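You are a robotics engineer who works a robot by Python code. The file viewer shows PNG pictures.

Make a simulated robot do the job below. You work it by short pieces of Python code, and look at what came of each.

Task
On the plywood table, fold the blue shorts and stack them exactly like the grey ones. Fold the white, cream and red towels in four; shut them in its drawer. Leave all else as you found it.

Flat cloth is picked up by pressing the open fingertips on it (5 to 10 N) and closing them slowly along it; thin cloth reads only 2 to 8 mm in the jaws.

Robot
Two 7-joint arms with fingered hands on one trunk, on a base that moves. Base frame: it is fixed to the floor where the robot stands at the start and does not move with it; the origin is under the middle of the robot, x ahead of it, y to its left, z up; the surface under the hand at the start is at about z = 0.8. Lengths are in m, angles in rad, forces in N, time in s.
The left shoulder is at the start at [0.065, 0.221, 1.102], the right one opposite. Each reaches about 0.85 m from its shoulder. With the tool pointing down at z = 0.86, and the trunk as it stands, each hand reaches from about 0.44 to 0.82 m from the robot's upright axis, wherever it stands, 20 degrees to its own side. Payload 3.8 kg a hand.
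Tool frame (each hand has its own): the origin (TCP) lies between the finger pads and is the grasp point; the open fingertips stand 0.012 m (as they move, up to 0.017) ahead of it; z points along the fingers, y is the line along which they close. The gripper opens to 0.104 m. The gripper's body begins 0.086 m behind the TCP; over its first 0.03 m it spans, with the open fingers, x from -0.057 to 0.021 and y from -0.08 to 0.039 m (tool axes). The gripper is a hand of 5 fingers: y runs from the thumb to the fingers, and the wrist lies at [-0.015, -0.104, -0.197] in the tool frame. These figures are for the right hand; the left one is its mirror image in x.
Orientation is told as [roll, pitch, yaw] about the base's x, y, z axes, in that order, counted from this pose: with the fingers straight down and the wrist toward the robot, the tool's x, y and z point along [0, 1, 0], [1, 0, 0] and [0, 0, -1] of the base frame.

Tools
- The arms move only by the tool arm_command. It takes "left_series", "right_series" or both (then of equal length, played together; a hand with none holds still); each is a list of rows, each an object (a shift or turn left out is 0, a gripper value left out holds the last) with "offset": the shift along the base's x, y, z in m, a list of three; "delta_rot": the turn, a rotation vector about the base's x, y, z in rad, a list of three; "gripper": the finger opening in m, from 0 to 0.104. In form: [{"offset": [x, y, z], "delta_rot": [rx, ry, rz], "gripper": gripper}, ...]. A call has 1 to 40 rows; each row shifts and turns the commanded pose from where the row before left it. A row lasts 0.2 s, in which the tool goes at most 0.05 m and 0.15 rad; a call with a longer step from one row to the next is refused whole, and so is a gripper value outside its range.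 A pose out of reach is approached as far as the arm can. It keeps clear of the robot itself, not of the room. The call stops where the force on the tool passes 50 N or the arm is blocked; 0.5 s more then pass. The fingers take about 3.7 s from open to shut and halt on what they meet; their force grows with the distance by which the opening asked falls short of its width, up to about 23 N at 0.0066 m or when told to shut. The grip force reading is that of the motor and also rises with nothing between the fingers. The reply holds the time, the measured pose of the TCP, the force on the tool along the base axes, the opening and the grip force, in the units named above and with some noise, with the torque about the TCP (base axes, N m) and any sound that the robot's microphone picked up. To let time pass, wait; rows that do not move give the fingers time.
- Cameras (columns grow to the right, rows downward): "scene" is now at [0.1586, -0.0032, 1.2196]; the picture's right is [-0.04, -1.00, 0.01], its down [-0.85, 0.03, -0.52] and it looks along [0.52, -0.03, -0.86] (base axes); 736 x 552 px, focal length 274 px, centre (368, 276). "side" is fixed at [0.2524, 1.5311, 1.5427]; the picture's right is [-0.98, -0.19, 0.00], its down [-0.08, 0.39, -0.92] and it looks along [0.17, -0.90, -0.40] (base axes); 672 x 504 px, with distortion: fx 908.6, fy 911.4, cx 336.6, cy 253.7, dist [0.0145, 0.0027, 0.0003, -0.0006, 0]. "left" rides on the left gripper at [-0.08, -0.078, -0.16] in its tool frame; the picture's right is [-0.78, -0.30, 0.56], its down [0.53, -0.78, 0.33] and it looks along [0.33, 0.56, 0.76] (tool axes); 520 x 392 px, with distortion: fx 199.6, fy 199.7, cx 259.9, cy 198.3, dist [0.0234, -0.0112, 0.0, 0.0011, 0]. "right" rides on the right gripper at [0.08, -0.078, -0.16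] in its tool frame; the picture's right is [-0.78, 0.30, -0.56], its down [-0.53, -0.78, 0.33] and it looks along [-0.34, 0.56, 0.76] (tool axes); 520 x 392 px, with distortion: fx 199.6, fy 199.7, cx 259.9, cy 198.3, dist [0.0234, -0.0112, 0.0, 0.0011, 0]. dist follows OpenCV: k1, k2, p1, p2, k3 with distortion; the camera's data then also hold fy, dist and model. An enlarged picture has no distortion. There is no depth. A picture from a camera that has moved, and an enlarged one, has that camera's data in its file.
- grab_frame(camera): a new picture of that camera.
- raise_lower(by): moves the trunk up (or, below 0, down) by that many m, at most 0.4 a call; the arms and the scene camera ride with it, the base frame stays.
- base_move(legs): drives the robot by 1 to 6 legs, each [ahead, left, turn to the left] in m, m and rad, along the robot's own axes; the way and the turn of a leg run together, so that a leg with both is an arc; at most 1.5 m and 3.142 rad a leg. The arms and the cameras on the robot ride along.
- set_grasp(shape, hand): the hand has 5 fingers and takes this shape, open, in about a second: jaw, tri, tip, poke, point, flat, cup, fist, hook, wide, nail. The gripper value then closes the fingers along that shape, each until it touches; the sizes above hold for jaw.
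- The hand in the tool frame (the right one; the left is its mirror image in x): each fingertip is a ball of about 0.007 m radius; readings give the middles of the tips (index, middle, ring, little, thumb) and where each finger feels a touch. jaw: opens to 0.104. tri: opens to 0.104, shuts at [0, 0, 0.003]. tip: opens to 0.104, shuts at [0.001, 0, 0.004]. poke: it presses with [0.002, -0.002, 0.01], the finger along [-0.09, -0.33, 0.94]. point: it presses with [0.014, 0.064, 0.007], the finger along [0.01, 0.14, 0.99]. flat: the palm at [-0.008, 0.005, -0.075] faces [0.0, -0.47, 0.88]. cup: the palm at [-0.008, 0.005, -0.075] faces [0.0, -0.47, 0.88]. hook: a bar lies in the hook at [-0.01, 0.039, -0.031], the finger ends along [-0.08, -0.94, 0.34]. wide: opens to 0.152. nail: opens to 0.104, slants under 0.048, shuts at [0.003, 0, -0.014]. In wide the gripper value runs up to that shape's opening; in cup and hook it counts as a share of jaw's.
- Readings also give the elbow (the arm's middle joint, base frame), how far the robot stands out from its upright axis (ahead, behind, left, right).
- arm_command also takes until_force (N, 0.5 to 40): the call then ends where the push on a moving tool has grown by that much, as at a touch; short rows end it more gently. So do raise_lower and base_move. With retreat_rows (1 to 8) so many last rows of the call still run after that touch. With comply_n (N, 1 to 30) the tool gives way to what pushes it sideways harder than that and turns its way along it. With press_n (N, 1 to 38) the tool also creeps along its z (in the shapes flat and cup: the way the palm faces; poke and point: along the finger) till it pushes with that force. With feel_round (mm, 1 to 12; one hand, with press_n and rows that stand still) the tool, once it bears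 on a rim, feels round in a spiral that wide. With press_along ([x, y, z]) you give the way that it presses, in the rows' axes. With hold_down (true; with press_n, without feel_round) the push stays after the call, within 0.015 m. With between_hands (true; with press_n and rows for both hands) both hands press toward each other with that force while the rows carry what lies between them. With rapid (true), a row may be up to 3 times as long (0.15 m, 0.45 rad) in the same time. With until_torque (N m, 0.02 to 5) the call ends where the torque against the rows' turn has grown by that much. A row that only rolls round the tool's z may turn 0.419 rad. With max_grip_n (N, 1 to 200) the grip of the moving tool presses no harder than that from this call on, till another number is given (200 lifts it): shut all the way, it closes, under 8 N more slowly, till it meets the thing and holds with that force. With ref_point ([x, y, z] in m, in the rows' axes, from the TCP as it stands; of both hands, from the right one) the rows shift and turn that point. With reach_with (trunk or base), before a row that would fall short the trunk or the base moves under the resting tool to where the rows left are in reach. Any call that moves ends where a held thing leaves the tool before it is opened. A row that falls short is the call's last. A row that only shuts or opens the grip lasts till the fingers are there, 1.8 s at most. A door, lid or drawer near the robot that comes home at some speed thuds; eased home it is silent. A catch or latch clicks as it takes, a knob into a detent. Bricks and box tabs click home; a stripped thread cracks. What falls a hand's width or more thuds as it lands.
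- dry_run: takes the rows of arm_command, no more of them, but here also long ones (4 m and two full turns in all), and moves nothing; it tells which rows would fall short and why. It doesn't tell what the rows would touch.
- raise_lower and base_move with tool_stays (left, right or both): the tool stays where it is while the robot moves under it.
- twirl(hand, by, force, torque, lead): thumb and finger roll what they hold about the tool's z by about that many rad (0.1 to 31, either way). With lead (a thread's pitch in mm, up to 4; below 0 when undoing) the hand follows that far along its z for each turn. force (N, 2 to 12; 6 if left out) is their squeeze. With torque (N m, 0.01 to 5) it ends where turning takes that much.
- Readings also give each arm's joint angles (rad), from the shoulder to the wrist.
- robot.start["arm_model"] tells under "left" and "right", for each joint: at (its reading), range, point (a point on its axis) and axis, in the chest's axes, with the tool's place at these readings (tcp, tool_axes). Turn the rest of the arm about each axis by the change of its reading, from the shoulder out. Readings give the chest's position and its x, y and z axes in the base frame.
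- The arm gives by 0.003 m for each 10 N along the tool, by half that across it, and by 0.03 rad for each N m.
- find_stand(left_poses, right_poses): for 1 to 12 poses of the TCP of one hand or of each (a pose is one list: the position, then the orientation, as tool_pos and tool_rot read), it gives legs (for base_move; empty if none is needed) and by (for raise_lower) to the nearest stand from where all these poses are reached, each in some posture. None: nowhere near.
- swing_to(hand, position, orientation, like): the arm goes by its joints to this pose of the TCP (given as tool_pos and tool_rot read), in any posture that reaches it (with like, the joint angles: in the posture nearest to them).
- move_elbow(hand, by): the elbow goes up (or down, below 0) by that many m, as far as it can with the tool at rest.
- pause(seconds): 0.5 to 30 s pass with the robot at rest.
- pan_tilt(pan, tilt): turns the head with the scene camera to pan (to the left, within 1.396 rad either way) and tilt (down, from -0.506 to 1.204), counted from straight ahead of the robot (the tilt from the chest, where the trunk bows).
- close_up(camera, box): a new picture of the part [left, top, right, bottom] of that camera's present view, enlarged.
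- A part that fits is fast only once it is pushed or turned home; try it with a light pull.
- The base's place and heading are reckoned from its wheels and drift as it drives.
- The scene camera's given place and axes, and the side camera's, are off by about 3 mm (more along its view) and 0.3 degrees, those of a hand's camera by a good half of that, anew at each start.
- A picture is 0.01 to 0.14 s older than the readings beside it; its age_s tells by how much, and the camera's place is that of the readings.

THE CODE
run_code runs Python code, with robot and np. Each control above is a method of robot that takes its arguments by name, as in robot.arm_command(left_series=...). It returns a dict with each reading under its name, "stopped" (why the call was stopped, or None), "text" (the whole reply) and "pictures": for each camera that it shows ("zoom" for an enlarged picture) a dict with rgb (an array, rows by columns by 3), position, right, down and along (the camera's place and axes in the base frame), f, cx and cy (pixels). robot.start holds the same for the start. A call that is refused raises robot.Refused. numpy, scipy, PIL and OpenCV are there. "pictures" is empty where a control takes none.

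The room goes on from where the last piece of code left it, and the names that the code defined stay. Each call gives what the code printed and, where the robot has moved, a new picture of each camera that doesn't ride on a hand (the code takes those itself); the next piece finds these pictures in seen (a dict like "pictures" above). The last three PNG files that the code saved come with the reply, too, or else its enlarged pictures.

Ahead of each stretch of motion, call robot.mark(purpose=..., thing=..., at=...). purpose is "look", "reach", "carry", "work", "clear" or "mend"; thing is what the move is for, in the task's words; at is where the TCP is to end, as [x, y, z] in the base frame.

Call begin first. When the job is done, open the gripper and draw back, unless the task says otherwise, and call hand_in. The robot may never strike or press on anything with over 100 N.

Request:
begin()

```text
The code runs in /workdir/runs/start0.
time_s: 0.0
left_tool_pos: [0.5478, 0.2298, 0.9472]
left_tool_rot: [0.007, 0.004, -0.005]
left_wrist_force: [0.0, 0.0, 0.0]
left_wrist_torque: [0.0, 0.0, 0.0]
left_grip_width: 0.1037
left_grasp_force: 0.1
left_shape: jaw
left_fingertips: [[-0.0071, 0.0581, 0.002], [0.0096, 0.059, 0.0041], [0.0273, 0.0597, 0.0005], [0.0421, 0.0565, -0.0187], [-0.0005, -0.059, 0.0021]]
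left_joint angles: [0.939, 0.775, -0.431, 2.018, 0.747, -1.702, 0.606]
left_elbow: [0.232, 0.4172, 0.9609]
right_tool_pos: [0.45, -0.2057, 1.0207]
right_tool_rot: [0.005, 0.003, 0.002]
right_wrist_force: [0.0, 0.0, 0.0]
right_wrist_torque: [0.0, 0.0, 0.0]
right_grip_width: 0.1037
right_grasp_force: 0.1
right_shape: jaw
right_fingertips: [[0.0063, 0.0584, 0.0028], [-0.0111, 0.0585, 0.0038], [-0.0287, 0.0597, 0.0], [-0.0436, 0.0568, -0.0188], [-0.001, -0.059, 0.0023]]
right_joint angles: [-0.058, 2.089, 0.576, 2.318, 1.557, -1.075, 1.108]
right_elbow: [0.128, -0.467, 1.2501]
trunk travel left (down, up): [-0.185, 0.272]
robot x, y, heading: [0.0011, -0.0017, -0.001]
stands out: [0.63, 0.32, 0.5, 0.54]
chest position: [0.0259, 0.0001, 1.1096]
chest axes: [[0.9813, 0.0, -0.1925], [0.0, 1.0, 0.0], [0.1925, 0.0, 0.9813]]
head pan, tilt: [-0.04, 0.833]
at 0 s; pictures: scene, side
```

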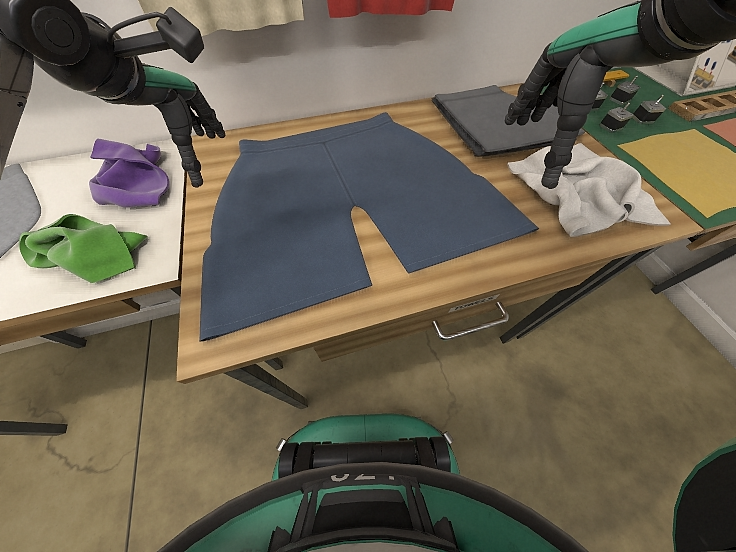

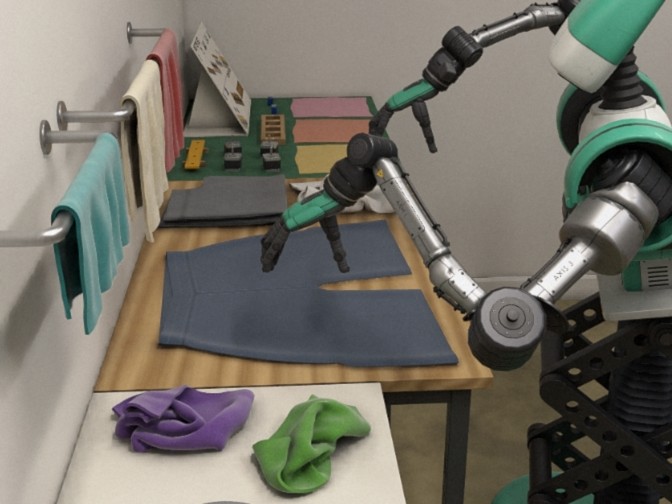

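```python
import numpy as np, cv2
from PIL import Image
print(robot.start.keys())
for k,v in robot.start['pictures'].items():
    print(k,{a:b for a,b in v.items() if a!='rgb'})
print(robot.start['arm_model'])
r=robot.close_up(camera='scene',box=[400,60,720,300]); Image.fromarray(r['pictures']['zoom']['rgb']).save('a.png')
print({a:b for a,b in r['pictures']['zoom'].items() if a!='rgb'}, r['pictures']['zoom']['rgb'].shape)
r=robot.close_up(camera='side',box=[130,140,410,280]); Image.fromarray(r['pictures']['zoom']['rgb']).save('b.png')
r=robot.close_up(camera='side',box=[0,0,260,350]); Image.fromarray(r['pictures']['zoom']['rgb']).save('c.png')
```

```text
dict_keys(['stopped', 'text', 'time_s', 'left_tool_pos', 'left_tool_rot', 'left_wrist_force', 'left_wrist_torque', 'left_grip_width', 'left_grasp_force', 'left_shape', 'left_fingertips', 'left_joint angles', 'left_elbow', 'right_tool_pos', 'right_tool_rot', 'right_wrist_force', 'right_wrist_torque', 'right_grip_width', 'right_grasp_force', 'right_shape', 'right_fingertips', 'right_joint angles', 'right_elbow', 'trunk travel left (down, up)', 'robot x, y, heading', 'stands out', 'chest position', 'chest axes', 'head pan, tilt', 'pictures', 'arm_model'])
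scene {'position': array([ 0.1586, -0.0032,  1.2196]), 'right': array([-0.0389, -0.9992,  0.0076]), 'down': array([-0.8546,  0.0293, -0.5185]), 'along': array([ 0.5179, -0.0267, -0.8551]), 'f': 273.8, 'cx': 368.0, 'cy': 276.0, 'age_s': 0.023}
right {'position': array([ 0.3731, -0.1264,  1.1819]), 'right': array([ 0.2994, -0.778 ,  0.5522]), 'down': array([-0.7776, -0.5343, -0.3312]), 'along': array([ 0.5528, -0.3303, -0.7651]), 'f': 199.6, 'cx': 259.9, 'cy': 198.3, 'fy': 199.7, 'dist': array([ 0.0234, -0.0112,  0.    ,  0.0011,  0.    ]), 'model': 'radial', 'age_s': 0.033}
left {'position': array([0.4694, 0.148 , 1.1064]), 'right': array([-0.3025, -0.7711, -0.5603]), 'down': array([-0.7754,  0.5409, -0.3258]), 'along': array([ 0.5543,  0.3358, -0.7616]), 'f': 199.6, 'cx': 259.9, 'cy': 198.3, 'fy': 199.7, 'dist': array([ 0.0234, -0.0112,  0.    ,  0.0011,  0.    ]), 'model': 'radial', 'age_s': 0.034}
side {'position': array([0.2524, 1.5311, 1.5427]), 'right': array([-0.982, -0.189,  0.   ]), 'down': array([-0.0752,  0.3909, -0.9174]), 'along': array([ 0.1734, -0.9008, -0.398 ]), 'f': 908.6, 'cx': 336.6, 'cy': 253.7, 'fy': 911.4, 'dist': array([ 0.0145,  0.0027,  0.0003, -0.0006,  0.    ]), 'model': 'radial', 'age_s': 0.05}
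{'left': {'at': [0.93864, 0.77475, -0.43092, 2.01725, 0.74718, -1.701, 0.60545], 'range': [[-1.15192, 2.96706], [-0.40143, 2.56563], [-2.56563, 2.56563], [0.03491, 2.51327], [-2.86234, 2.86234], [-2.00713, 2.00713], [-3.00197, 3.00197]], 'point': [[0.0397, 0.1521, 0.0002], [0.0397, 0.2211, 0.0002], [0.0902, 0.2824, -0.0368], [0.2309, 0.4166, -0.1065], [0.3031, 0.3714, -0.0384], [0.403, 0.244, 0.115], [0.4438, 0.2441, 0.0782]], 'axis': [[0.0, -1.0, 0.0], [0.5907, 0.0, 0.8069], [-0.5766, -0.6995, 0.4221], [0.2661, -0.6493, -0.7125], [-0.4478, 0.5713, -0.6878], [-0.385, -0.8175, -0.4284], [-0.7421, -0.0018, 0.6703]], 'slides': [False, False, False, False, False, False, False], 'tcp': [0.5428, 0.2297, -0.059], 'tool_axes': [[0.0042, 1.0, 0.0073], [0.9819, -0.0055, 0.1892], [0.1893, 0.0064, -0.9819]]}, 'right': {'at': [-0.05707, 2.08881, 0.57596, 2.31797, 1.55683, -1.07495, 1.10794], 'range': [[-1.15192, 2.96706], [-0.40143, 2.56563], [-2.56563, 2.56563], [0.03491, 2.51327], [-2.86234, 2.86234], [-2.00713, 2.00713], [-3.00197, 3.00197]], 'point': [[0.0397, -0.1521, 0.0002], [0.0397, -0.2211, 0.0002], [0.0421, -0.2972, 0.0435], [0.0734, -0.4668, 0.1572], [0.1559, -0.3975, 0.1739], [0.2931, -0.2217, 0.1684], [0.3339, -0.2215, 0.1316]], 'axis': [[0.0, -1.0, 0.0], [-0.9984, 0.0, 0.0567], [0.0281, -0.8688, 0.4944], [-0.5024, 0.4153, 0.7583], [0.6149, 0.7883, -0.0243], [0.6008, -0.4482, 0.6619], [0.7418, 0.0041, -0.6706]], 'slides': [False, False, False, False, False, False, False], 'tcp': [0.4329, -0.2057, -0.0055], 'tool_axes': [[-0.0017, 1.0, 0.0043], [0.982, 0.0009, 0.1889], [0.1889, 0.0045, -0.982]]}}
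{'position': array([ 0.1586, -0.0032,  1.2196]), 'right': array([-0.0389, -0.9992,  0.0076]), 'down': array([-0.8546,  0.0293, -0.5185]), 'along': array([ 0.5179, -0.0267, -0.8551]), 'f': 629.8, 'cx': -73.6, 'cy': 496.8, 'age_s': 0.023} (552, 736, 3)
at 0 s; pictures: a.png, b.png, c.png
```

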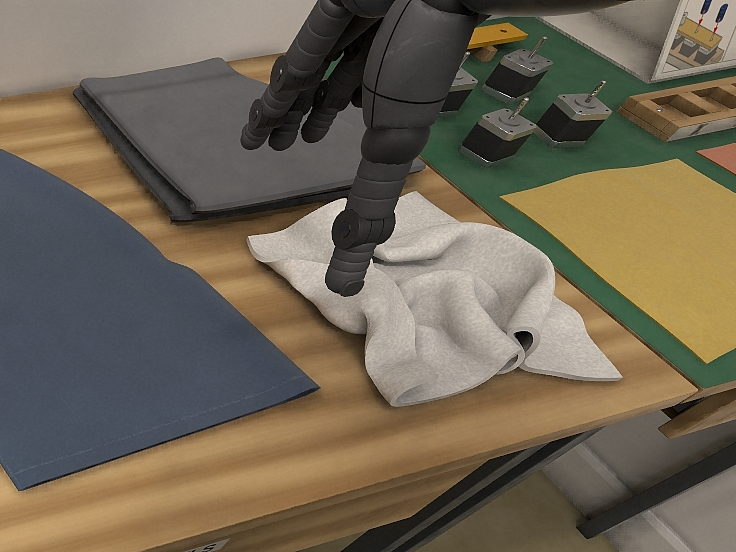

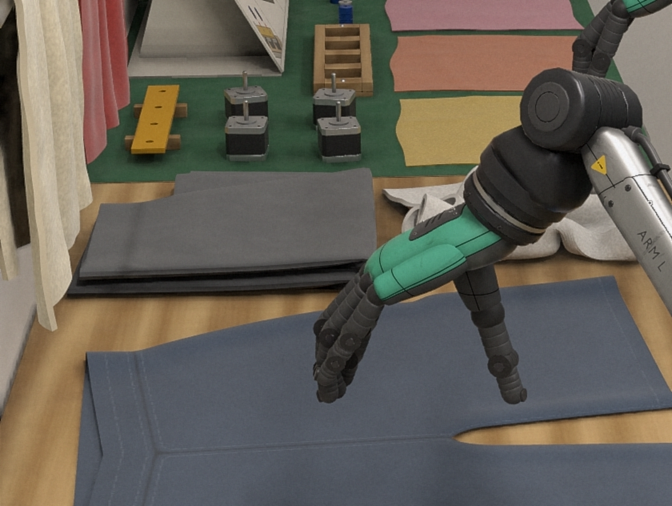

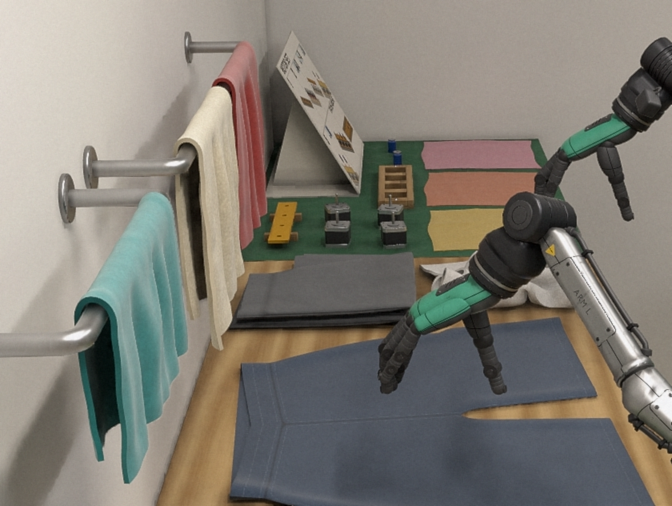

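```python
def save(r,name,key=None):
    p=r['pictures']; 
    if key is None: key=list(p.keys())[0]
    Image.fromarray(p[key]['rgb']).save(name); return p[key]
Z={}
Z['g_side']=save(robot.close_up(camera='side',box=[150,150,310,250]),'a.png')
Z['right0']=save(robot.grab_frame(camera='right'),'b.png')
Z['g_scene']=save(robot.close_up(camera='scene',box=[420,65,570,175]),'c.png')
```

```text
at 0 s; pictures: a.png, b.png, c.png
```

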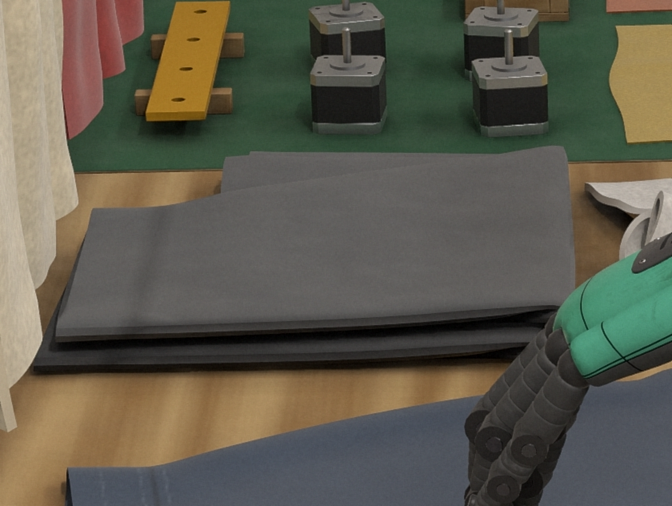

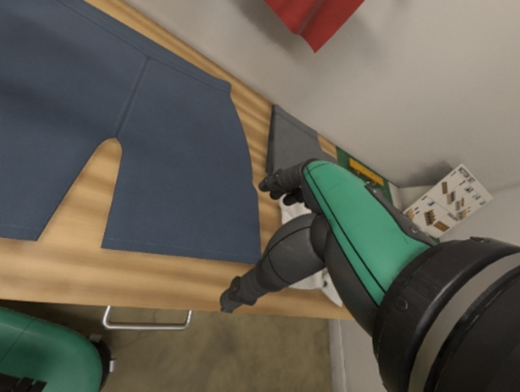

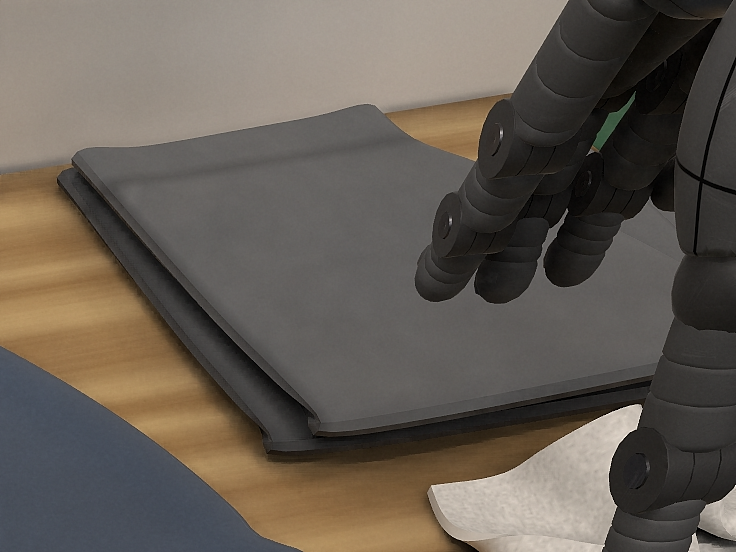

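```python
def ray(c,u,v):
    f=c['f']; fy=c.get('fy',f)
    if 'dist' in c and c['dist'] is not None:
        K=np.array([[f,0,c['cx']],[0,fy,c['cy']],[0,0,1.]])
        p=cv2.undistortPoints(np.array([[[u,v]]],float),K,np.array(c['dist'],float))[0,0]
    else: p=[(u-c['cx'])/f,(v-c['cy'])/fy]
    d=np.array(c['along'])+p[0]*np.array(c['right'])+p[1]*np.array(c['down'])
    return np.array(c['position']),d/np.linalg.norm(d)
def onz(c,u,v,z):
    o,d=ray(c,u,v); return o+d*(z-o[2])/d[2]
def tri(*obs):
    A=np.zeros((3,3));b=np.zeros(3);R=[]
    for c,u,v in obs:
        o,d=ray(c,u,v);M=np.eye(3)-np.outer(d,d);A+=M;b+=M@o;R.append((o,M))
    p=np.linalg.solve(A,b)
    return p.round(4),[round(float(np.linalg.norm(M@(p-o))),4) for o,M in R]
def proj(c,P):
    P=np.asarray(P,float); q=P-np.array(c['position'])
    x=q@np.array(c['right']);y=q@np.array(c['down']);z=q@np.array(c['along'])
    bad=z<0.02
    z=np.maximum(z,0.02); x=x/z;y=y/z
    if 'dist' in c and c['dist'] is not None:
        k1,k2,p1,p2,k3=c['dist'];r2=x*x+y*y; bad=bad|(r2>4)
        s=1+k1*r2+k2*r2**2+k3*r2**3
        x,y=x*s+2*p1*x*y+p2*(r2+2*x*x),y*s+p1*(r2+2*y*y)+2*p2*x*y
    u=c['f']*x+c['cx'];v=c.get('fy',c['f'])*y+c['cy']
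    return np.stack([np.where(bad,-1e4,u),np.where(bad,-1e4,v)],-1)
S0=robot.start['pictures']['scene'];D0=robot.start['pictures']['side']
for n,a,b in [('tbl near-left',(177,381),(493,377)),('hem L outer',(200,341),(457,361)),('hem L inner',(372,286),(421,290)),('hem R inner',(408,273),(411,274)),('hem R outer',(539,229),(387,221)),('crotch',(356,207),(319,286)),('waist L',(240,141),(160,343)),('waist R',(387,112),(167,251))]:
    print(n,tri((S0,*a),(D0,*b)))
```

```text
tbl near-left (array([0.2449, 0.2699, 0.7951]), [0.0007, 0.0007])
hem L outer (array([0.3022, 0.2475, 0.8044]), [0.0005, 0.0005])
hem L inner (array([ 0.3909, -0.0222,  0.7966]), [0.0027, 0.0027])
hem R inner (array([ 0.4167, -0.089 ,  0.7968]), [0.0016, 0.0016])
hem R outer (array([ 0.5042, -0.3596,  0.8009]), [0.0052, 0.0052])
crotch (array([0.582 , 0.0028, 0.7994]), [0.002, 0.002])
waist L (array([0.7948, 0.2829, 0.8114]), [0.0066, 0.0066])
waist R (array([ 0.9202, -0.0865,  0.8102]), [0.0054, 0.0054])
at 0 s; pictures: none, as the robot has not moved
```

```python
ZT=0.797
for uv in [(177,381),(703,231),(440,306),(227,130),(430,97),(520,84),(186,180)]:
    print(uv,onz(S0,*uv,ZT).round(3))
for uv in [(493,377),(95,391),(381,182)]:
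    print(uv,onz(D0,*uv,ZT).round(3))
a=onz(S0,177,381,ZT);b=onz(S0,703,231,ZT)
d=a-b;print(np.linalg.norm(d),np.arctan2(-d[0],d[1]))
```

```text
(177, 381) [0.245 0.269 0.797]
(703, 231) [ 0.498 -0.7    0.797]
(440, 306) [ 0.351 -0.136  0.797]
(227, 130) [0.879 0.339 0.797]
(430, 97) [ 1.036 -0.227  0.797]
(520, 84) [ 1.109 -0.525  0.797]
(186, 180) [0.684 0.388 0.797]
(493, 377) [0.244 0.273 0.797]
(95, 391) [0.841 0.429 0.797]
(381, 182) [ 0.553 -0.622  0.797]
1.0011150183612962 0.255135715672492
at 0 s; pictures: none, as the robot has not moved
```

```python
TH=0.255
def Rz(a): return np.array([[np.cos(a),-np.sin(a),0],[np.sin(a),np.cos(a),0],[0,0,1]])
def T2B(p): return np.asarray(p,float)@Rz(TH).T
def B2T(p): return np.asarray(p,float)@Rz(TH)
def top(c,name=None,X=(0.2,1.0),Y=(-0.9,0.3),z=0.80,ppm=900,grid=0.05,gain=1.0):
    H=int((X[1]-X[0])*ppm);W=int((Y[1]-Y[0])*ppm)
    xs=X[1]-(np.arange(H)+.5)/ppm; ys=Y[1]-(np.arange(W)+.5)/ppm
    P=np.stack([np.repeat(xs[:,None],W,1),np.repeat(ys[None],H,0),np.full((H,W),z)],-1)
    uv=proj(c,T2B(P)).astype(np.float32)
    im=cv2.remap(c['rgb'],uv[...,0],uv[...,1],cv2.INTER_CUBIC)
    im=np.clip(im.astype(float)*gain,0,255).astype(np.uint8)
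    if grid:
        ov=im.copy()
        gx=np.arange(np.ceil(X[0]/grid),np.floor(X[1]/grid)+1)*grid; gy=np.arange(np.ceil(Y[0]/grid),np.floor(Y[1]/grid)+1)*grid
        for x in gx:
            r=int(round((X[1]-x)*ppm)); cv2.line(ov,(0,r),(W,r),(255,255,0),1)
        for y in gy:
            q=int(round((Y[1]-y)*ppm)); cv2.line(ov,(q,0),(q,H),(255,255,0),1)
        im=cv2.addWeighted(ov,0.25,im,0.75,0)
        for x in gx: cv2.putText(im,'%.2f'%x,(2,int((X[1]-x)*ppm)+4),0,0.4,(255,0,0),1)
        for y in gy: cv2.putText(im,'%.2f'%y,(int((Y[1]-y)*ppm)-18,12),0,0.36,(255,0,0),1)
    if name: Image.fromarray(im).save(name)
    return im
top(S0,'a.png');top(D0,'b.png');
top(Z['g_side'],'c.png',X=(0.55,1.0),Y=(-0.9,-0.4),z=0.815,ppm=1800,gain=1.5);
```

```text
at 0 s; pictures: a.png, b.png, c.png
```

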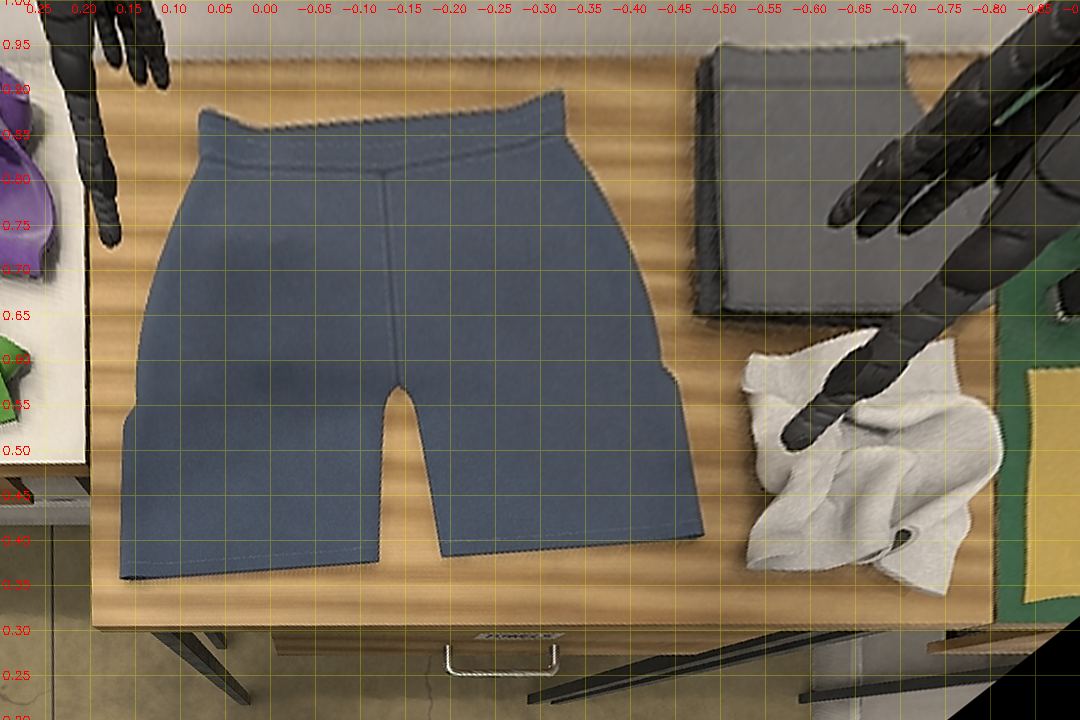

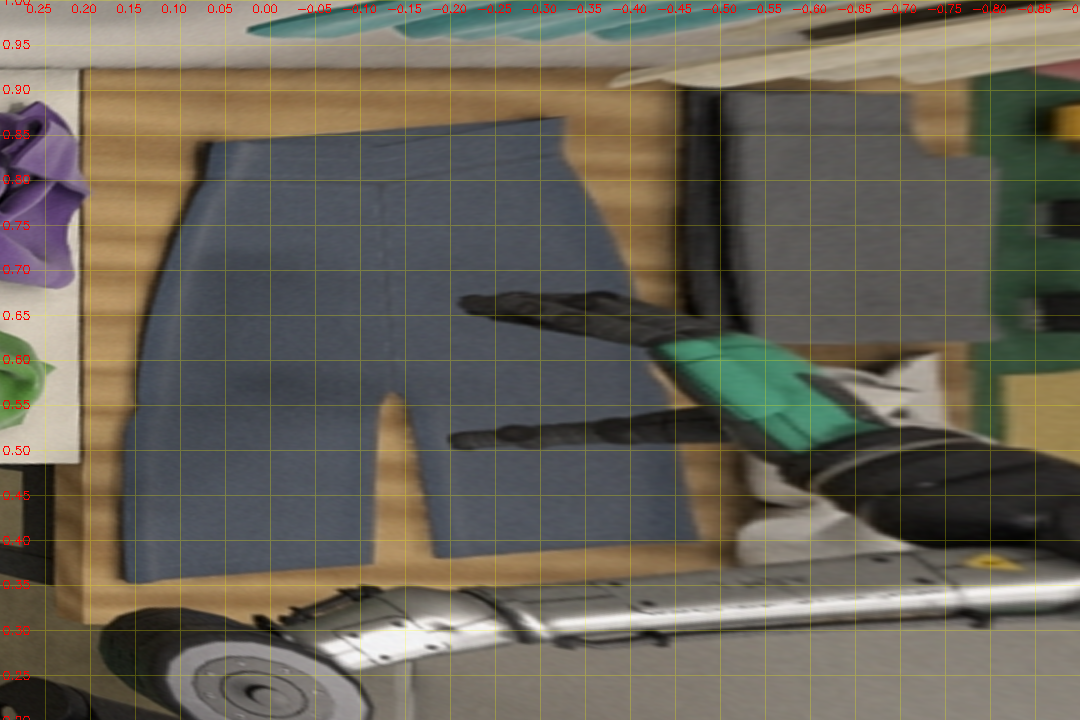

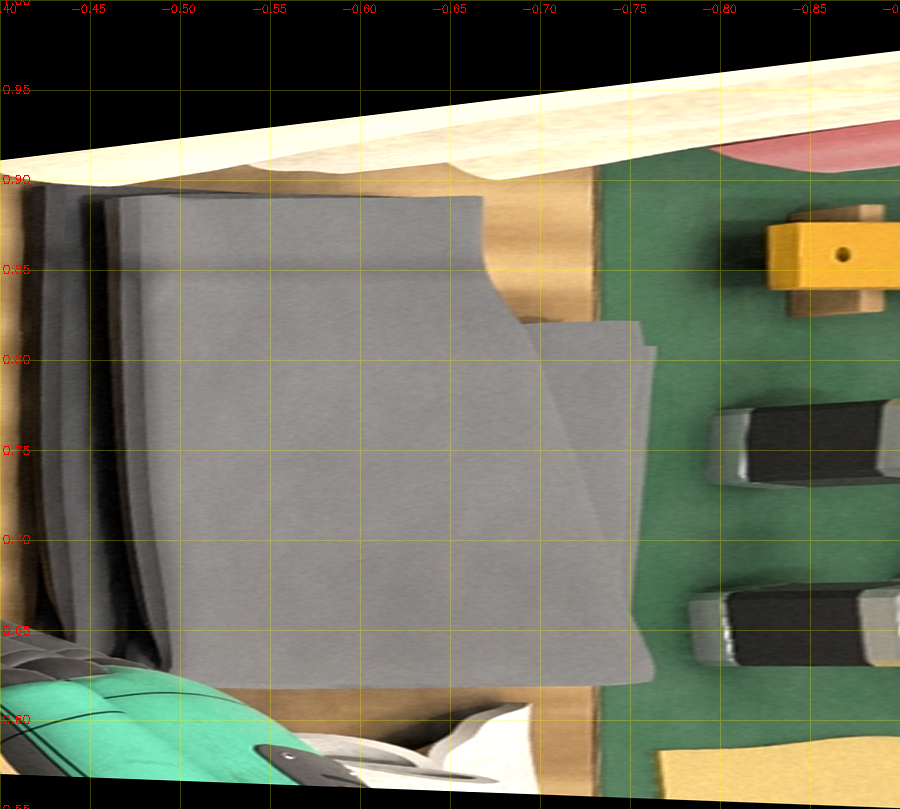

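```python
def zoom(cam,box,name,gain=1.0,gamma=1.0):
    r=robot.close_up(camera=cam,box=box); p=r['pictures']['zoom']
    im=(np.clip((p['rgb']/255.*gain),0,1)**gamma*255).astype(np.uint8)
    Image.fromarray(im).save(name); return p
zoom('side',[155,165,260,240],'a.png',1.5,0.7);
zoom('scene',[300,255,560,385],'b.png',1.3,0.8);
zoom('scene',[425,80,530,165],'c.png',1.5,0.7);
```

```text
at 0 s; pictures: a.png, b.png, c.png
```

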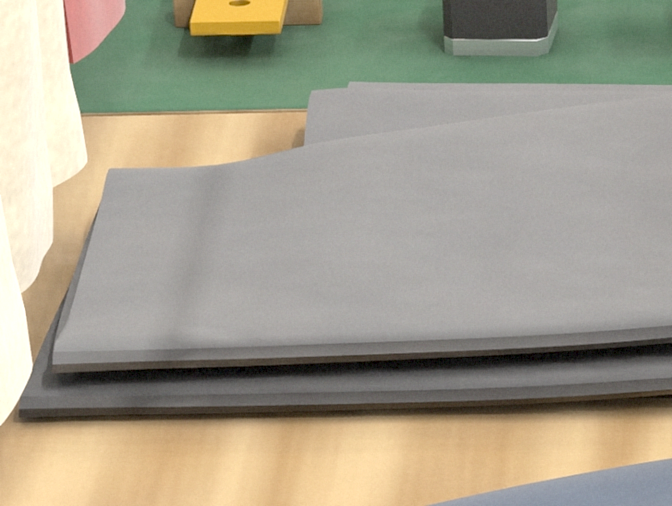

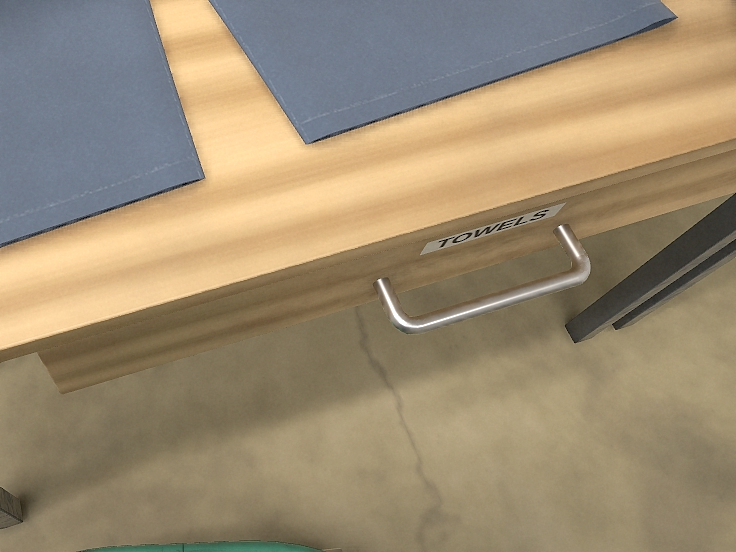

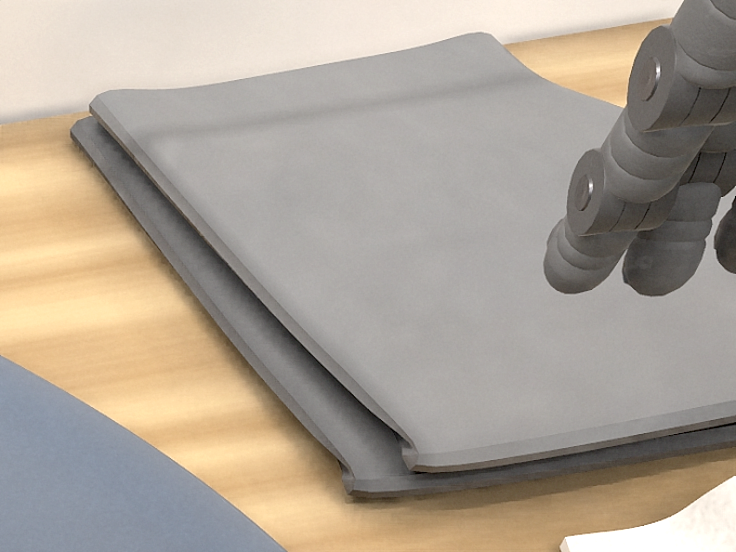

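```python
Z['left0']=save(robot.grab_frame(camera='left'),'a.png')
Z['rail']=zoom('side',[20,10,260,250],'b.png');
Z['waist']=zoom('scene',[200,80,420,245],'c.png',1.4,0.8);
```

```text
at 0 s; pictures: a.png, b.png, c.png
```

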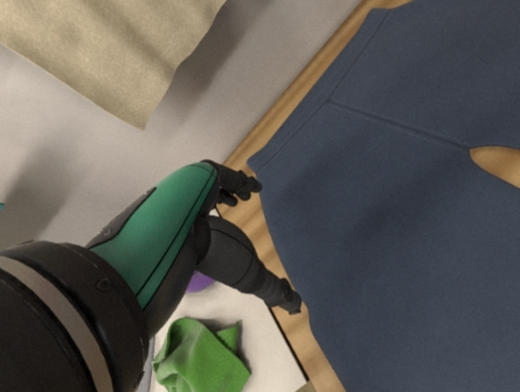

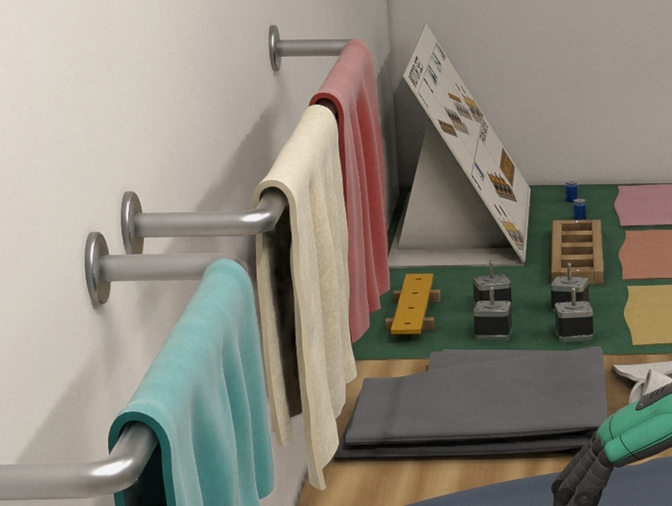

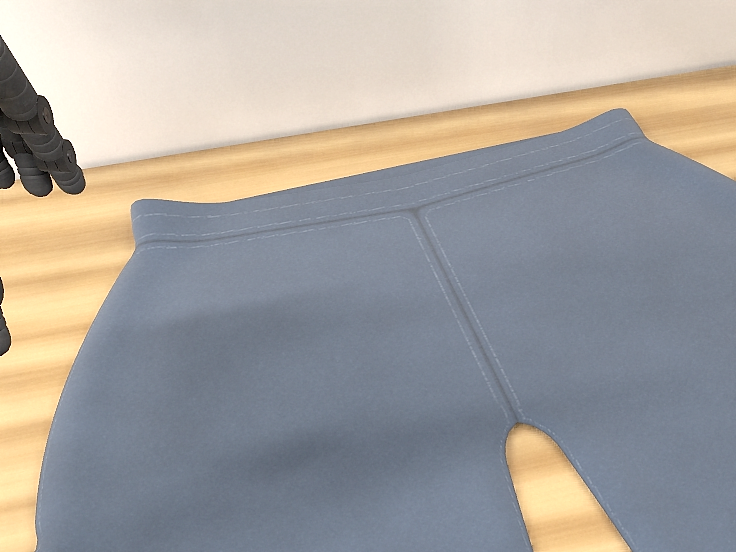

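```python
import time
def triT(*o):
    p,e=tri(*o); return B2T(p).round(3),e
print('cream FL',triT((Z['left0'],145,128),(Z['rail'],322,490)))
print('cream FR',triT((S0,303,20),(Z['rail'],356,376)))
print('red FR',triT((S0,453,10),(Z['rail'],388,290),(Z['right0'],315,52)))
print('red FR',triT((S0,453,10),(Z['right0'],315,52)))
print('red FL',triT((S0,330,17),(Z['rail'],364,340)))
gs=Z['g_scene'];gd=Z['g_side']
print('grey top far-left',triT((gs,72,155),(gd,55,330)))
print('grey top far-right',triT((gs,372,104),(gd,92,208)))
print('grey low far-left',triT((gs,57,178),(gd,34,368)))
print('handle L',triT((S0,445,337),(Z['right0'],107,326)),triT((S0,507,319),(Z['right0'],187,326)))
from scipy.spatial.transform import Rotation as Ro
AM=robot.start['arm_model']
def fk(side,q,full=False):
    m=AM[side];R=np.eye(3);t=np.zeros(3);pts=[];axs=[]
    for i in range(7):
        p=R@np.array(m['point'][i])+t;a=R@np.array(m['axis'][i]);a/=np.linalg.norm(a)
        pts.append(p);axs.append(a)
        Ri=Ro.from_rotvec(a*(q[i]-m['at'][i])).as_matrix()
        R=Ri@R;t=Ri@(t-p)+p
    P=R@np.array(m['tcp'])+t;Q=R@np.array(m['tool_axes']).T
    return (P,Q,np.array(pts),np.array(axs)) if full else (P,Q)
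for s in ['left','right']:
    P,Q,pts,axs=fk(s,AM[s]['at'],True);print(np.linalg.norm(np.diff(pts,axis=0),axis=1).round(3),Q.T@(pts[5]-P),Q.T@(pts[6]-P))
for uv in [(545,400),(540,370),(530,470),(600,300),(565,170)]:
    o,d=ray(D0,*uv);print(uv,(o+d*(0.1-o[1])/d[1]).round(3))
```

```text
cream FL (array([0.829, 0.121, 1.006]), [0.0011, 0.0011])
cream FR (array([ 0.831, -0.12 ,  1.019]), [0.0109, 0.0109])
red FR (array([ 0.832, -0.424,  1.009]), [0.016, 0.0178, 0.006])
red FR (array([ 0.738, -0.381,  1.047]), [0.0021, 0.0021])
red FL (array([ 0.828, -0.173,  1.027]), [0.0046, 0.0046])
grey top far-left (array([ 0.891, -0.464,  0.824]), [0.0043, 0.0043])
grey top far-right (array([ 0.891, -0.656,  0.825]), [0.0057, 0.0057])
grey low far-left (array([ 0.904, -0.464,  0.804]), [0.0056, 0.0056])
handle L (array([ 0.27 , -0.228,  0.733]), [0.0018, 0.0018]) (array([ 0.271, -0.36 ,  0.726]), [0.0036, 0.0036])
[0.069 0.088 0.207 0.109 0.223 0.055] [ 0.01498304 -0.10442747 -0.19722322] [ 0.01498576 -0.07132906 -0.15336522]
[0.069 0.088 0.207 0.109 0.223 0.055] [-0.01501457 -0.10444829 -0.19725002] [-0.01504217 -0.07133403 -0.1534044 ]
(545, 400) [0.149 0.1   0.658]
(540, 370) [0.163 0.1   0.718]
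(530, 470) [0.163 0.1   0.505]
(600, 300) [0.077 0.1   0.863]
(565, 170) [0.156 0.1   1.086]
at 0 s; pictures: none, as the robot has not moved
```

```python
from scipy.spatial.transform import Slerp
R0=np.array([[0,1,0],[1,0,0],[0,0,-1.]]).T
def Rx(a): return Ro.from_rotvec([a,0,0]).as_matrix()
def Ry(a): return Ro.from_rotvec([0,a,0]).as_matrix()
D=np.pi/180
def ori(yaw=0,fwd=0,left=0):
    # table frame, degrees: yaw about z, then fingers leaned to point away (+X) by fwd and to the left (+Y) by left
    return Rx(left*D)@Ry(-fwd*D)@Rz(yaw*D)@R0
def rpy(Rt): return Ro.from_matrix(Rz(TH)@Rt@R0.T).as_euler('xyz')
def pose(p,Rt): return [float(x) for x in list(T2B(p))+list(rpy(Rt))]
ST=robot.start
def cur(s,st=None):
    st=st or ST
    return B2T(st[s+'_tool_pos']),Rz(-TH)@Ro.from_euler('xyz',st[s+'_tool_rot']).as_matrix()@R0
def fs(L=None,R=None):
    kw={}
    if L: kw['left_poses']=[pose(*a) for a in L]
    if R: kw['right_poses']=[pose(*a) for a in R]
    try:
        r=robot.find_stand(**kw); return r['text']
    except robot.Refused as e: return 'REF '+str(e)
WL=np.array([0.80,0.06,0.803]);HL=np.array([0.40,0.15,0.803]);WR=np.array([0.825,-0.315,0.82]);HR=np.array([0.445,-0.46,0.82])
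print(fs([(WL,ori(-80))],[(HL,ori(90))]))
print(fs([(WL,ori(-80)),(WR,ori(-80))],[(HL,ori(90)),(HR,ori(90))]))
print(fs([(HL,ori(-90))],[(WL,ori(80))]))
print(fs([(HL,ori(-90)),(HR,ori(-90))],[(WL,ori(80)),(WR,ori(80))]))
print(fs([(WL,ori(0)),(WR,ori(0))],[(HL,ori(0)),(HR,ori(0))]))
print(fs([(WL,ori(-50)),(WR,ori(-50))],[(HL,ori(60)),(HR,ori(60))]))
```

```text
legs: [[0.15, -0.075, 0.0], [0.0, 0.0, 0.262]]
by: -0.1
legs: None
by: None
legs: [[0.075, -0.075, 0.0], [0.0, 0.0, 1.047]]
by: -0.1
legs: None
by: None
legs: None
by: None
legs: None
by: None
at 0 s; pictures: scene, side
```

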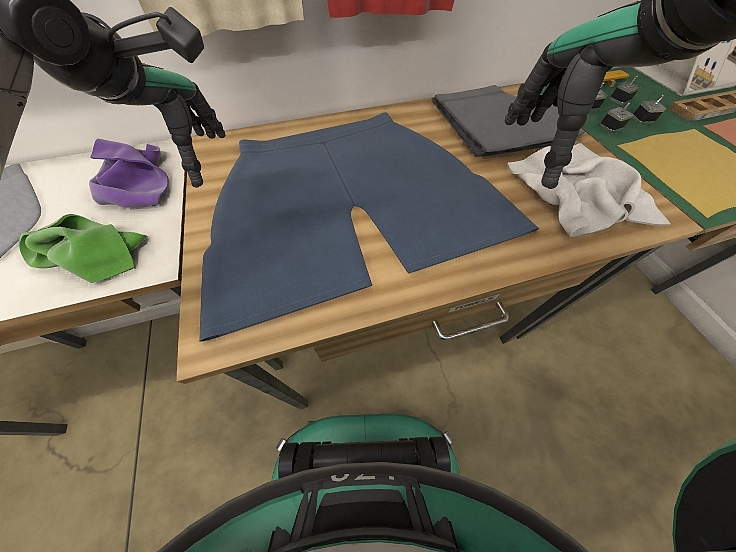

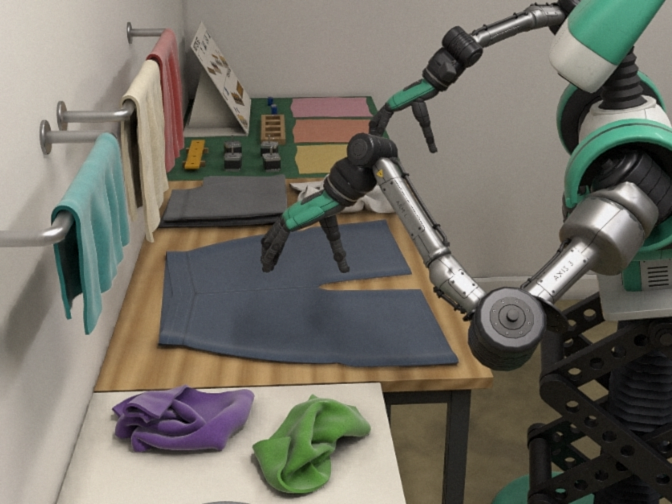

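```python
def rot(a,t):
    K=np.array([[0,-a[2],a[1]],[a[2],0,-a[0]],[-a[1],a[0],0]]);return np.eye(3)+np.sin(t)*K+(1-np.cos(t))*K@K
_M={s:(np.array(AM[s]['point']),np.array(AM[s]['axis'])/np.linalg.norm(AM[s]['axis'],axis=1)[:,None],np.array(AM[s]['at']),np.array(AM[s]['tcp']),np.array(AM[s]['tool_axes']).T,np.array(AM[s]['range'])) for s in AM}
def brot(a,t):
    K=np.zeros(a.shape[:-1]+(3,3));K[...,0,1]=-a[...,2];K[...,0,2]=a[...,1];K[...,1,0]=a[...,2];K[...,1,2]=-a[...,0];K[...,2,0]=-a[...,1];K[...,2,1]=a[...,0]
    return np.eye(3)+np.sin(t)[...,None,None]*K+(1-np.cos(t))[...,None,None]*(K@K)
def bfk(s,q):
    pt,ax,at,tcp,ta,rg=_M[s];n=len(q);R=np.tile(np.eye(3),(n,1,1));t=np.zeros((n,3));P=[];A=[]
    for i in range(7):
        p=R@pt[i]+t;a=R@ax[i];P.append(p);A.append(a)
        Ri=brot(a,q[:,i]-at[i]);R=Ri@R;t=np.einsum('nij,nj->ni',Ri,t-p)+p
    return R@tcp+t,R@ta,np.stack(P,1),np.stack(A,1)
def chest(b,dz=0,pitch=0.194):
    # b=(X,Y,heading) in table frame
    return np.array([b[0],b[1],0])+Rz(b[2])@np.array([0.026,0,1.11+dz]),Rz(b[2])@Ry(pitch)
rng=np.random.default_rng(0)
def bik(s,Pc,Rc,q0,it=40):
    rg=_M[s][5];q=q0.copy()
    for k in range(it):
        p,R,P,A=bfk(s,q)
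        e=np.concatenate([Pc-p,0.25*Ro.from_matrix(Rc@R.transpose(0,2,1)).as_rotvec()],1)
        J=np.concatenate([np.cross(A,p[:,None]-P),0.25*A],2).transpose(0,2,1)
        dq=np.einsum('nji,nj->ni',J,np.linalg.solve(J@J.transpose(0,2,1)+0.0004*np.eye(6),e[...,None])[...,0])
        m=np.abs(dq).max(1,keepdims=True);q=np.clip(q+dq*np.minimum(1,0.5/np.maximum(m,1e-9)),rg[:,0]+0.03,rg[:,1]-0.03)
    p,R,P,A=bfk(s,q)
    e=np.concatenate([Pc-p,0.25*Ro.from_matrix(Rc@R.transpose(0,2,1)).as_rotvec()],1)
    return q,np.linalg.norm(e,axis=1),P
def seeds(s,n):
    q=np.array(_M[s][2]);out=[]
    for base in [np.array([0.939,0.775,-0.431,2.018,0.747,-1.702,0.606]),np.array([0.3,1.5,0.1,1.8,1.2,-1.2,0.9]),np.array([0.9,0.5,-0.5,1.2,0.5,-1.0,0.3])]:
        out.append(base+rng.normal(0,0.5,(n,7)))
    return np.concatenate(out)
def reach(s,items,n=4):
    # items: (base, p, R[,dz]); returns best clearance score per item (nan: none)
    Pc=[];Rc=[];C=[]
    for it in items:
        c,CR=chest(it[0],it[3] if len(it)>3 else 0);Pc.append(CR.T@(np.array(it[1])-c));Rc.append(CR.T@it[2]);C.append((c,CR))
    sd=seeds(s,n);m=len(sd)
    q,e,P=bik(s,np.repeat(Pc,m,0),np.repeat(Rc,m,0),np.tile(sd,(len(items),1)))
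    c=np.repeat([x[0] for x in C],m,0);CR=np.repeat([x[1] for x in C],m,0)
    W=np.einsum('nij,nkj->nki',CR,P)+c[:,None]
    fore=[P[:,3]*(1-a)+P[:,5]*a for a in (0,.25,.5,.75,1)]
    body=np.min([np.hypot(f[:,0]*1.0,f[:,1]*0.85) for f in fore],0)-0.20
    tab=W[:,3,2]-0.88
    rg=_M[s][5];lim=np.minimum(q-rg[:,0],rg[:,1]-q).min(1)*0.3
    sc=np.where(e<0.002,np.minimum(np.minimum(body,tab),lim),-1).reshape(len(items),m)
    return sc.max(1),q.reshape(len(items),m,7)[np.arange(len(items)),sc.argmax(1)]
t=time.time()
bs=[(x,y,h) for x in (0.04,0.09) for y in (0.1,0,-0.1,-0.2,-0.3,-0.4,-0.5) for h in (-0.6,-0.3,0,0.3,0.6)]
def tab(s,p,R):
    sc,_=reach(s,[(b,p,R) for b in bs]);return sc
res={}
for nm,s,p,y in [('lWL','left',WL,-70),('rHL','right',HL,80),('lWR','left',WR,-70),('rHR','right',HR,80),('lHL','left',HL,-80),('rWL','right',WL,70),('lHR','left',HR,-80),('rWR','right',WR,70)]:
    res[nm]=tab(s,p,ori(y))
print(time.time()-t,list(res))
for i,b in enumerate(bs): print(b,' '.join(('%5.2f'%res[k][i] if res[k][i]>-1 else '  -  ') for k in res))
```

```text
1.3035647869110107 ['lWL', 'rHL', 'lWR', 'rHR', 'lHL', 'rWL', 'lHR', 'rWR']
(0.04, 0.1, -0.6)  0.14  0.08   -     -     -     -     -     -  
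(0.04, 0.1, -0.3)   -    0.06   -    0.09   -     -     -     -  
(0.04, 0.1, 0)   -    0.06   -    0.14  0.07   -     -     -  
(0.04, 0.1, 0.3)   -    0.04   -    0.18  0.13  0.09   -     -  
(0.04, 0.1, 0.6)   -     -     -    0.14  0.13  0.16   -     -  
(0.04, 0, -0.6)  0.15  0.01   -    0.12   -     -    0.14   -  
(0.04, 0, -0.3)  0.10  0.09   -    0.16  0.01   -     -     -  
(0.04, 0, 0)   -    0.07   -    0.19  0.07   -     -     -  
(0.04, 0, 0.3)   -    0.07   -    0.12  0.14   -     -     -  
(0.04, 0, 0.6)   -    0.03   -    0.11  0.13  0.15   -     -  
(0.04, -0.1, -0.6)  0.16   -     -    0.14  0.05   -    0.13   -  
(0.04, -0.1, -0.3)  0.05   -     -    0.15  0.05   -    0.11   -  
(0.04, -0.1, 0)   -    0.09   -    0.20  0.10   -     -     -  
(0.04, -0.1, 0.3)   -    0.07   -    0.14  0.15   -     -     -  
(0.04, -0.1, 0.6)   -    0.08   -    0.05  0.13  0.18   -    0.14
(0.04, -0.2, -0.6)  0.17   -    0.15  0.13  0.06   -    0.09   -  
(0.04, -0.2, -0.3)   -     -     -    0.14  0.11   -    0.16   -  
(0.04, -0.2, 0)   -     -     -    0.14  0.16   -    0.09   -  
(0.04, -0.2, 0.3)   -    0.10   -    0.09  0.16   -     -     -  
(0.04, -0.2, 0.6)   -    0.08   -    0.04  0.13   -     -    0.15
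(0.04, -0.3, -0.6)   -     -    0.13  0.11  0.10   -    0.07   -  
(0.04, -0.3, -0.3)   -     -     -    0.11  0.12   -    0.11   -  
(0.04, -0.3, 0)   -     -     -    0.11  0.18   -    0.17   -  
(0.04, -0.3, 0.3)   -     -     -    0.05  0.16   -    0.08   -  
(0.04, -0.3, 0.6)   -    0.10   -    0.02  0.14   -     -    0.14
(0.04, -0.4, -0.6)   -     -    0.13  0.09  0.15   -    0.01   -  
(0.04, -0.4, -0.3)   -     -     -    0.09  0.14   -    0.08   -  
(0.04, -0.4, 0)   -     -     -    0.11  0.16   -    0.09   -  
(0.04, -0.4, 0.3)   -     -     -    0.04  0.12   -    0.08   -  
(0.04, -0.4, 0.6)   -     -     -     -    0.08   -    0.06  0.15
(0.04, -0.5, -0.6)   -     -    0.17  0.08   -     -     -     -  
(0.04, -0.5, -0.3)   -     -     -    0.09  0.08   -    0.04   -  
(0.04, -0.5, 0)   -     -     -    0.09  0.08   -    0.10   -  
(0.04, -0.5, 0.3)   -     -     -    0.07   -     -    0.13   -  
(0.04, -0.5, 0.6)   -     -     -     -     -     -    0.10   -  
(0.09, 0.1, -0.6)  0.14  0.07   -    0.07   -     -     -     -  
(0.09, 0.1, -0.3)  0.13  0.05   -    0.11   -     -     -     -  
(0.09, 0.1, 0)   -    0.06   -    0.16  0.02   -     -     -  
(0.09, 0.1, 0.3)   -     -     -    0.15  0.09  0.16   -     -  
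(0.09, 0.1, 0.6)   -     -     -    0.13  0.13  0.17   -     -  
(0.09, 0, -0.6)  0.17  0.03   -    0.14   -     -    0.13   -  
(0.09, 0, -0.3)  0.13  0.07   -    0.17   -     -     -     -  
(0.09, 0, 0)   -    0.06   -    0.16  0.02   -     -     -  
(0.09, 0, 0.3)   -    0.06   -    0.11  0.08  0.18   -     -  
(0.09, 0, 0.6)   -     -     -    0.11  0.13  0.15   -    0.18
(0.09, -0.1, -0.6)  0.20   -    0.14  0.14  0.02   -    0.12   -  
(0.09, -0.1, -0.3)  0.14  0.02   -    0.17  0.01   -    0.11   -  
(0.09, -0.1, 0)   -    0.09   -    0.15  0.05   -     -     -  
(0.09, -0.1, 0.3)   -    0.07   -    0.09  0.11  0.08   -    0.15
(0.09, -0.1, 0.6)   -    0.07   -    0.04  0.13  0.14   -    0.19
(0.09, -0.2, -0.6)  0.17   -    0.13  0.12  0.07   -    0.08   -  
(0.09, -0.2, -0.3)  0.15   -     -    0.15  0.06   -    0.14   -  
(0.09, -0.2, 0)   -     -     -    0.09  0.11   -    0.10   -  
(0.09, -0.2, 0.3)   -    0.10   -    0.05  0.17   -     -    0.14
(0.09, -0.2, 0.6)   -    0.08   -    0.02  0.14  0.17   -    0.17
(0.09, -0.3, -0.6)  0.17   -    0.12  0.10  0.09   -    0.03   -  
(0.09, -0.3, -0.3)   -     -    0.15  0.12  0.07   -    0.09   -  
(0.09, -0.3, 0)   -     -     -    0.06  0.19   -    0.14   -  
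(0.09, -0.3, 0.3)   -     -     -     -    0.19   -    0.07  0.14
(0.09, -0.3, 0.6)   -    0.10   -     -    0.14   -     -    0.14
(0.09, -0.4, -0.6)   -     -    0.15  0.07  0.10   -     -     -  
(0.09, -0.4, -0.3)   -     -    0.14  0.08  0.12   -    0.03   -  
(0.09, -0.4, 0)   -     -     -    0.06  0.17   -    0.11   -  
(0.09, -0.4, 0.3)   -     -     -     -    0.14   -    0.06  0.13
(0.09, -0.4, 0.6)   -     -     -     -    0.09   -    0.08  0.13
(0.09, -0.5, -0.6)   -     -    0.19  0.08   -     -     -     -  
(0.09, -0.5, -0.3)   -     -    0.14  0.08  0.10   -     -     -  
(0.09, -0.5, 0)   -     -     -    0.09  0.10   -    0.06   -  
(0.09, -0.5, 0.3)   -     -     -    0.02  0.06   -    0.08   -  
(0.09, -0.5, 0.6)   -     -     -     -     -     -    0.11  0.13
at 0 s; pictures: none, as the robot has not moved
```

```python
def upd(r):
    global ST
    ST=r; return r
def basepose(st=None):
    st=st or ST; x,y,h=st['robot x, y, heading']; p=B2T([x,y,0]); return np.array([p[0],p[1],h-TH])
def leg_to(X,Y,H,b=None):
    b=basepose() if b is None else b
    th=H-b[2]; d=Rz(-b[2]-th/2)@np.array([X-b[0],Y-b[1],0]); k=np.sinc(th/2/np.pi)
    return [float(d[0]/k),float(d[1]/k),float(th)]
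def rep(r=None):
    r=r or ST
    print('t',r['time_s'],'stopped',r['stopped'],'base',basepose(r).round(3) if 'robot x, y, heading' in r else '')
    for s in ('left','right'):
        p,R=cur(s,r); print(s,p.round(4),'rpyT',(Ro.from_matrix(R@R0.T).as_euler('xyz')/D).round(1),'F',(Rz(-TH)@np.array(r[s+'_wrist_force'])).round(1),'w',r[s+'_grip_width'],'g',r[s+'_grasp_force'],'elb',B2T(r[s+'_elbow']).round(2))
def mark(purpose,thing,at): robot.mark(purpose=purpose,thing=thing,at=[float(x) for x in T2B(at)])
mark('reach','blue shorts',WL)
upd(robot.base_move(legs=[leg_to(0.05,0.11,0)]));rep()
upd(robot.pan_tilt(pan=-0.2,tilt=0.55));print(ST['text'])
```

```text
t 5.5 stopped stopped in leg 1: the robot was blocked (the scanner: something stands in the base's way); the commanded pose is now the measured one base [ 0.041  0.092 -0.037]
left [0.5982 0.3021 0.9469] rpyT [ 0.4  0.2 -2.5] F [-0.1 -0.1  0.1] w 0.1037 g 0.1 elb [0.29 0.5  0.96]
right [ 0.4846 -0.1295  1.021 ] rpyT [ 0.3  0.2 -2.1] F [-0.3 -0.   0. ] w 0.1037 g 0.0 elb [ 0.15 -0.38  1.25]
time_s: 6.7
left_tool_pos: [0.5027, 0.4432, 0.9468]
left_tool_rot: [0.007, 0.004, 0.211]
left_wrist_force: [-0.1, 0.0, 0.2]
left_wrist_torque: [0.01, 0.0, 0.0]
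left_grip_width: 0.1037
left_grasp_force: 0.1
left_shape: jaw
left_fingertips: [[-0.0071, 0.0581, 0.002], [0.0096, 0.059, 0.0041], [0.0273, 0.0597, 0.0005], [0.0421, 0.0565, -0.0187], [-0.0005, -0.059, 0.0021]]
left_joint angles: [0.937, 0.775, -0.431, 2.018, 0.747, -1.702, 0.606]
left_elbow: [0.154, 0.5581, 0.961]
right_tool_pos: [0.5016, -0.0031, 1.0209]
right_tool_rot: [0.005, 0.003, 0.218]
right_wrist_force: [-0.2, 0.0, 0.0]
right_wrist_torque: [0.01, -0.03, 0.0]
right_grip_width: 0.1037
right_grasp_force: 0.0
right_shape: jaw
right_fingertips: [[0.0063, 0.0584, 0.0028], [-0.0111, 0.0585, 0.0038], [-0.0287, 0.0597, 0.0], [-0.0436, 0.0568, -0.0188], [-0.001, -0.059, 0.0023]]
right_joint angles: [-0.058, 2.089, 0.576, 2.318, 1.557, -1.075, 1.108]
right_elbow: [0.2441, -0.3269, 1.25]
trunk travel left (down, up): [-0.185, 0.272]
robot x, y, heading: [0.0165, 0.0996, 0.218]
stands out: [0.63, 0.36, 0.5, 0.54]
chest position: [0.0432, 0.1063, 1.11]
chest axes: [[0.9582, 0.2118, -0.1925], [-0.2159, 0.9764, 0.0], [0.1879, 0.0415, 0.9813]]
head pan, tilt: [-0.202, 0.55]
stops so far: 1
at 7 s; pictures: scene, side
```

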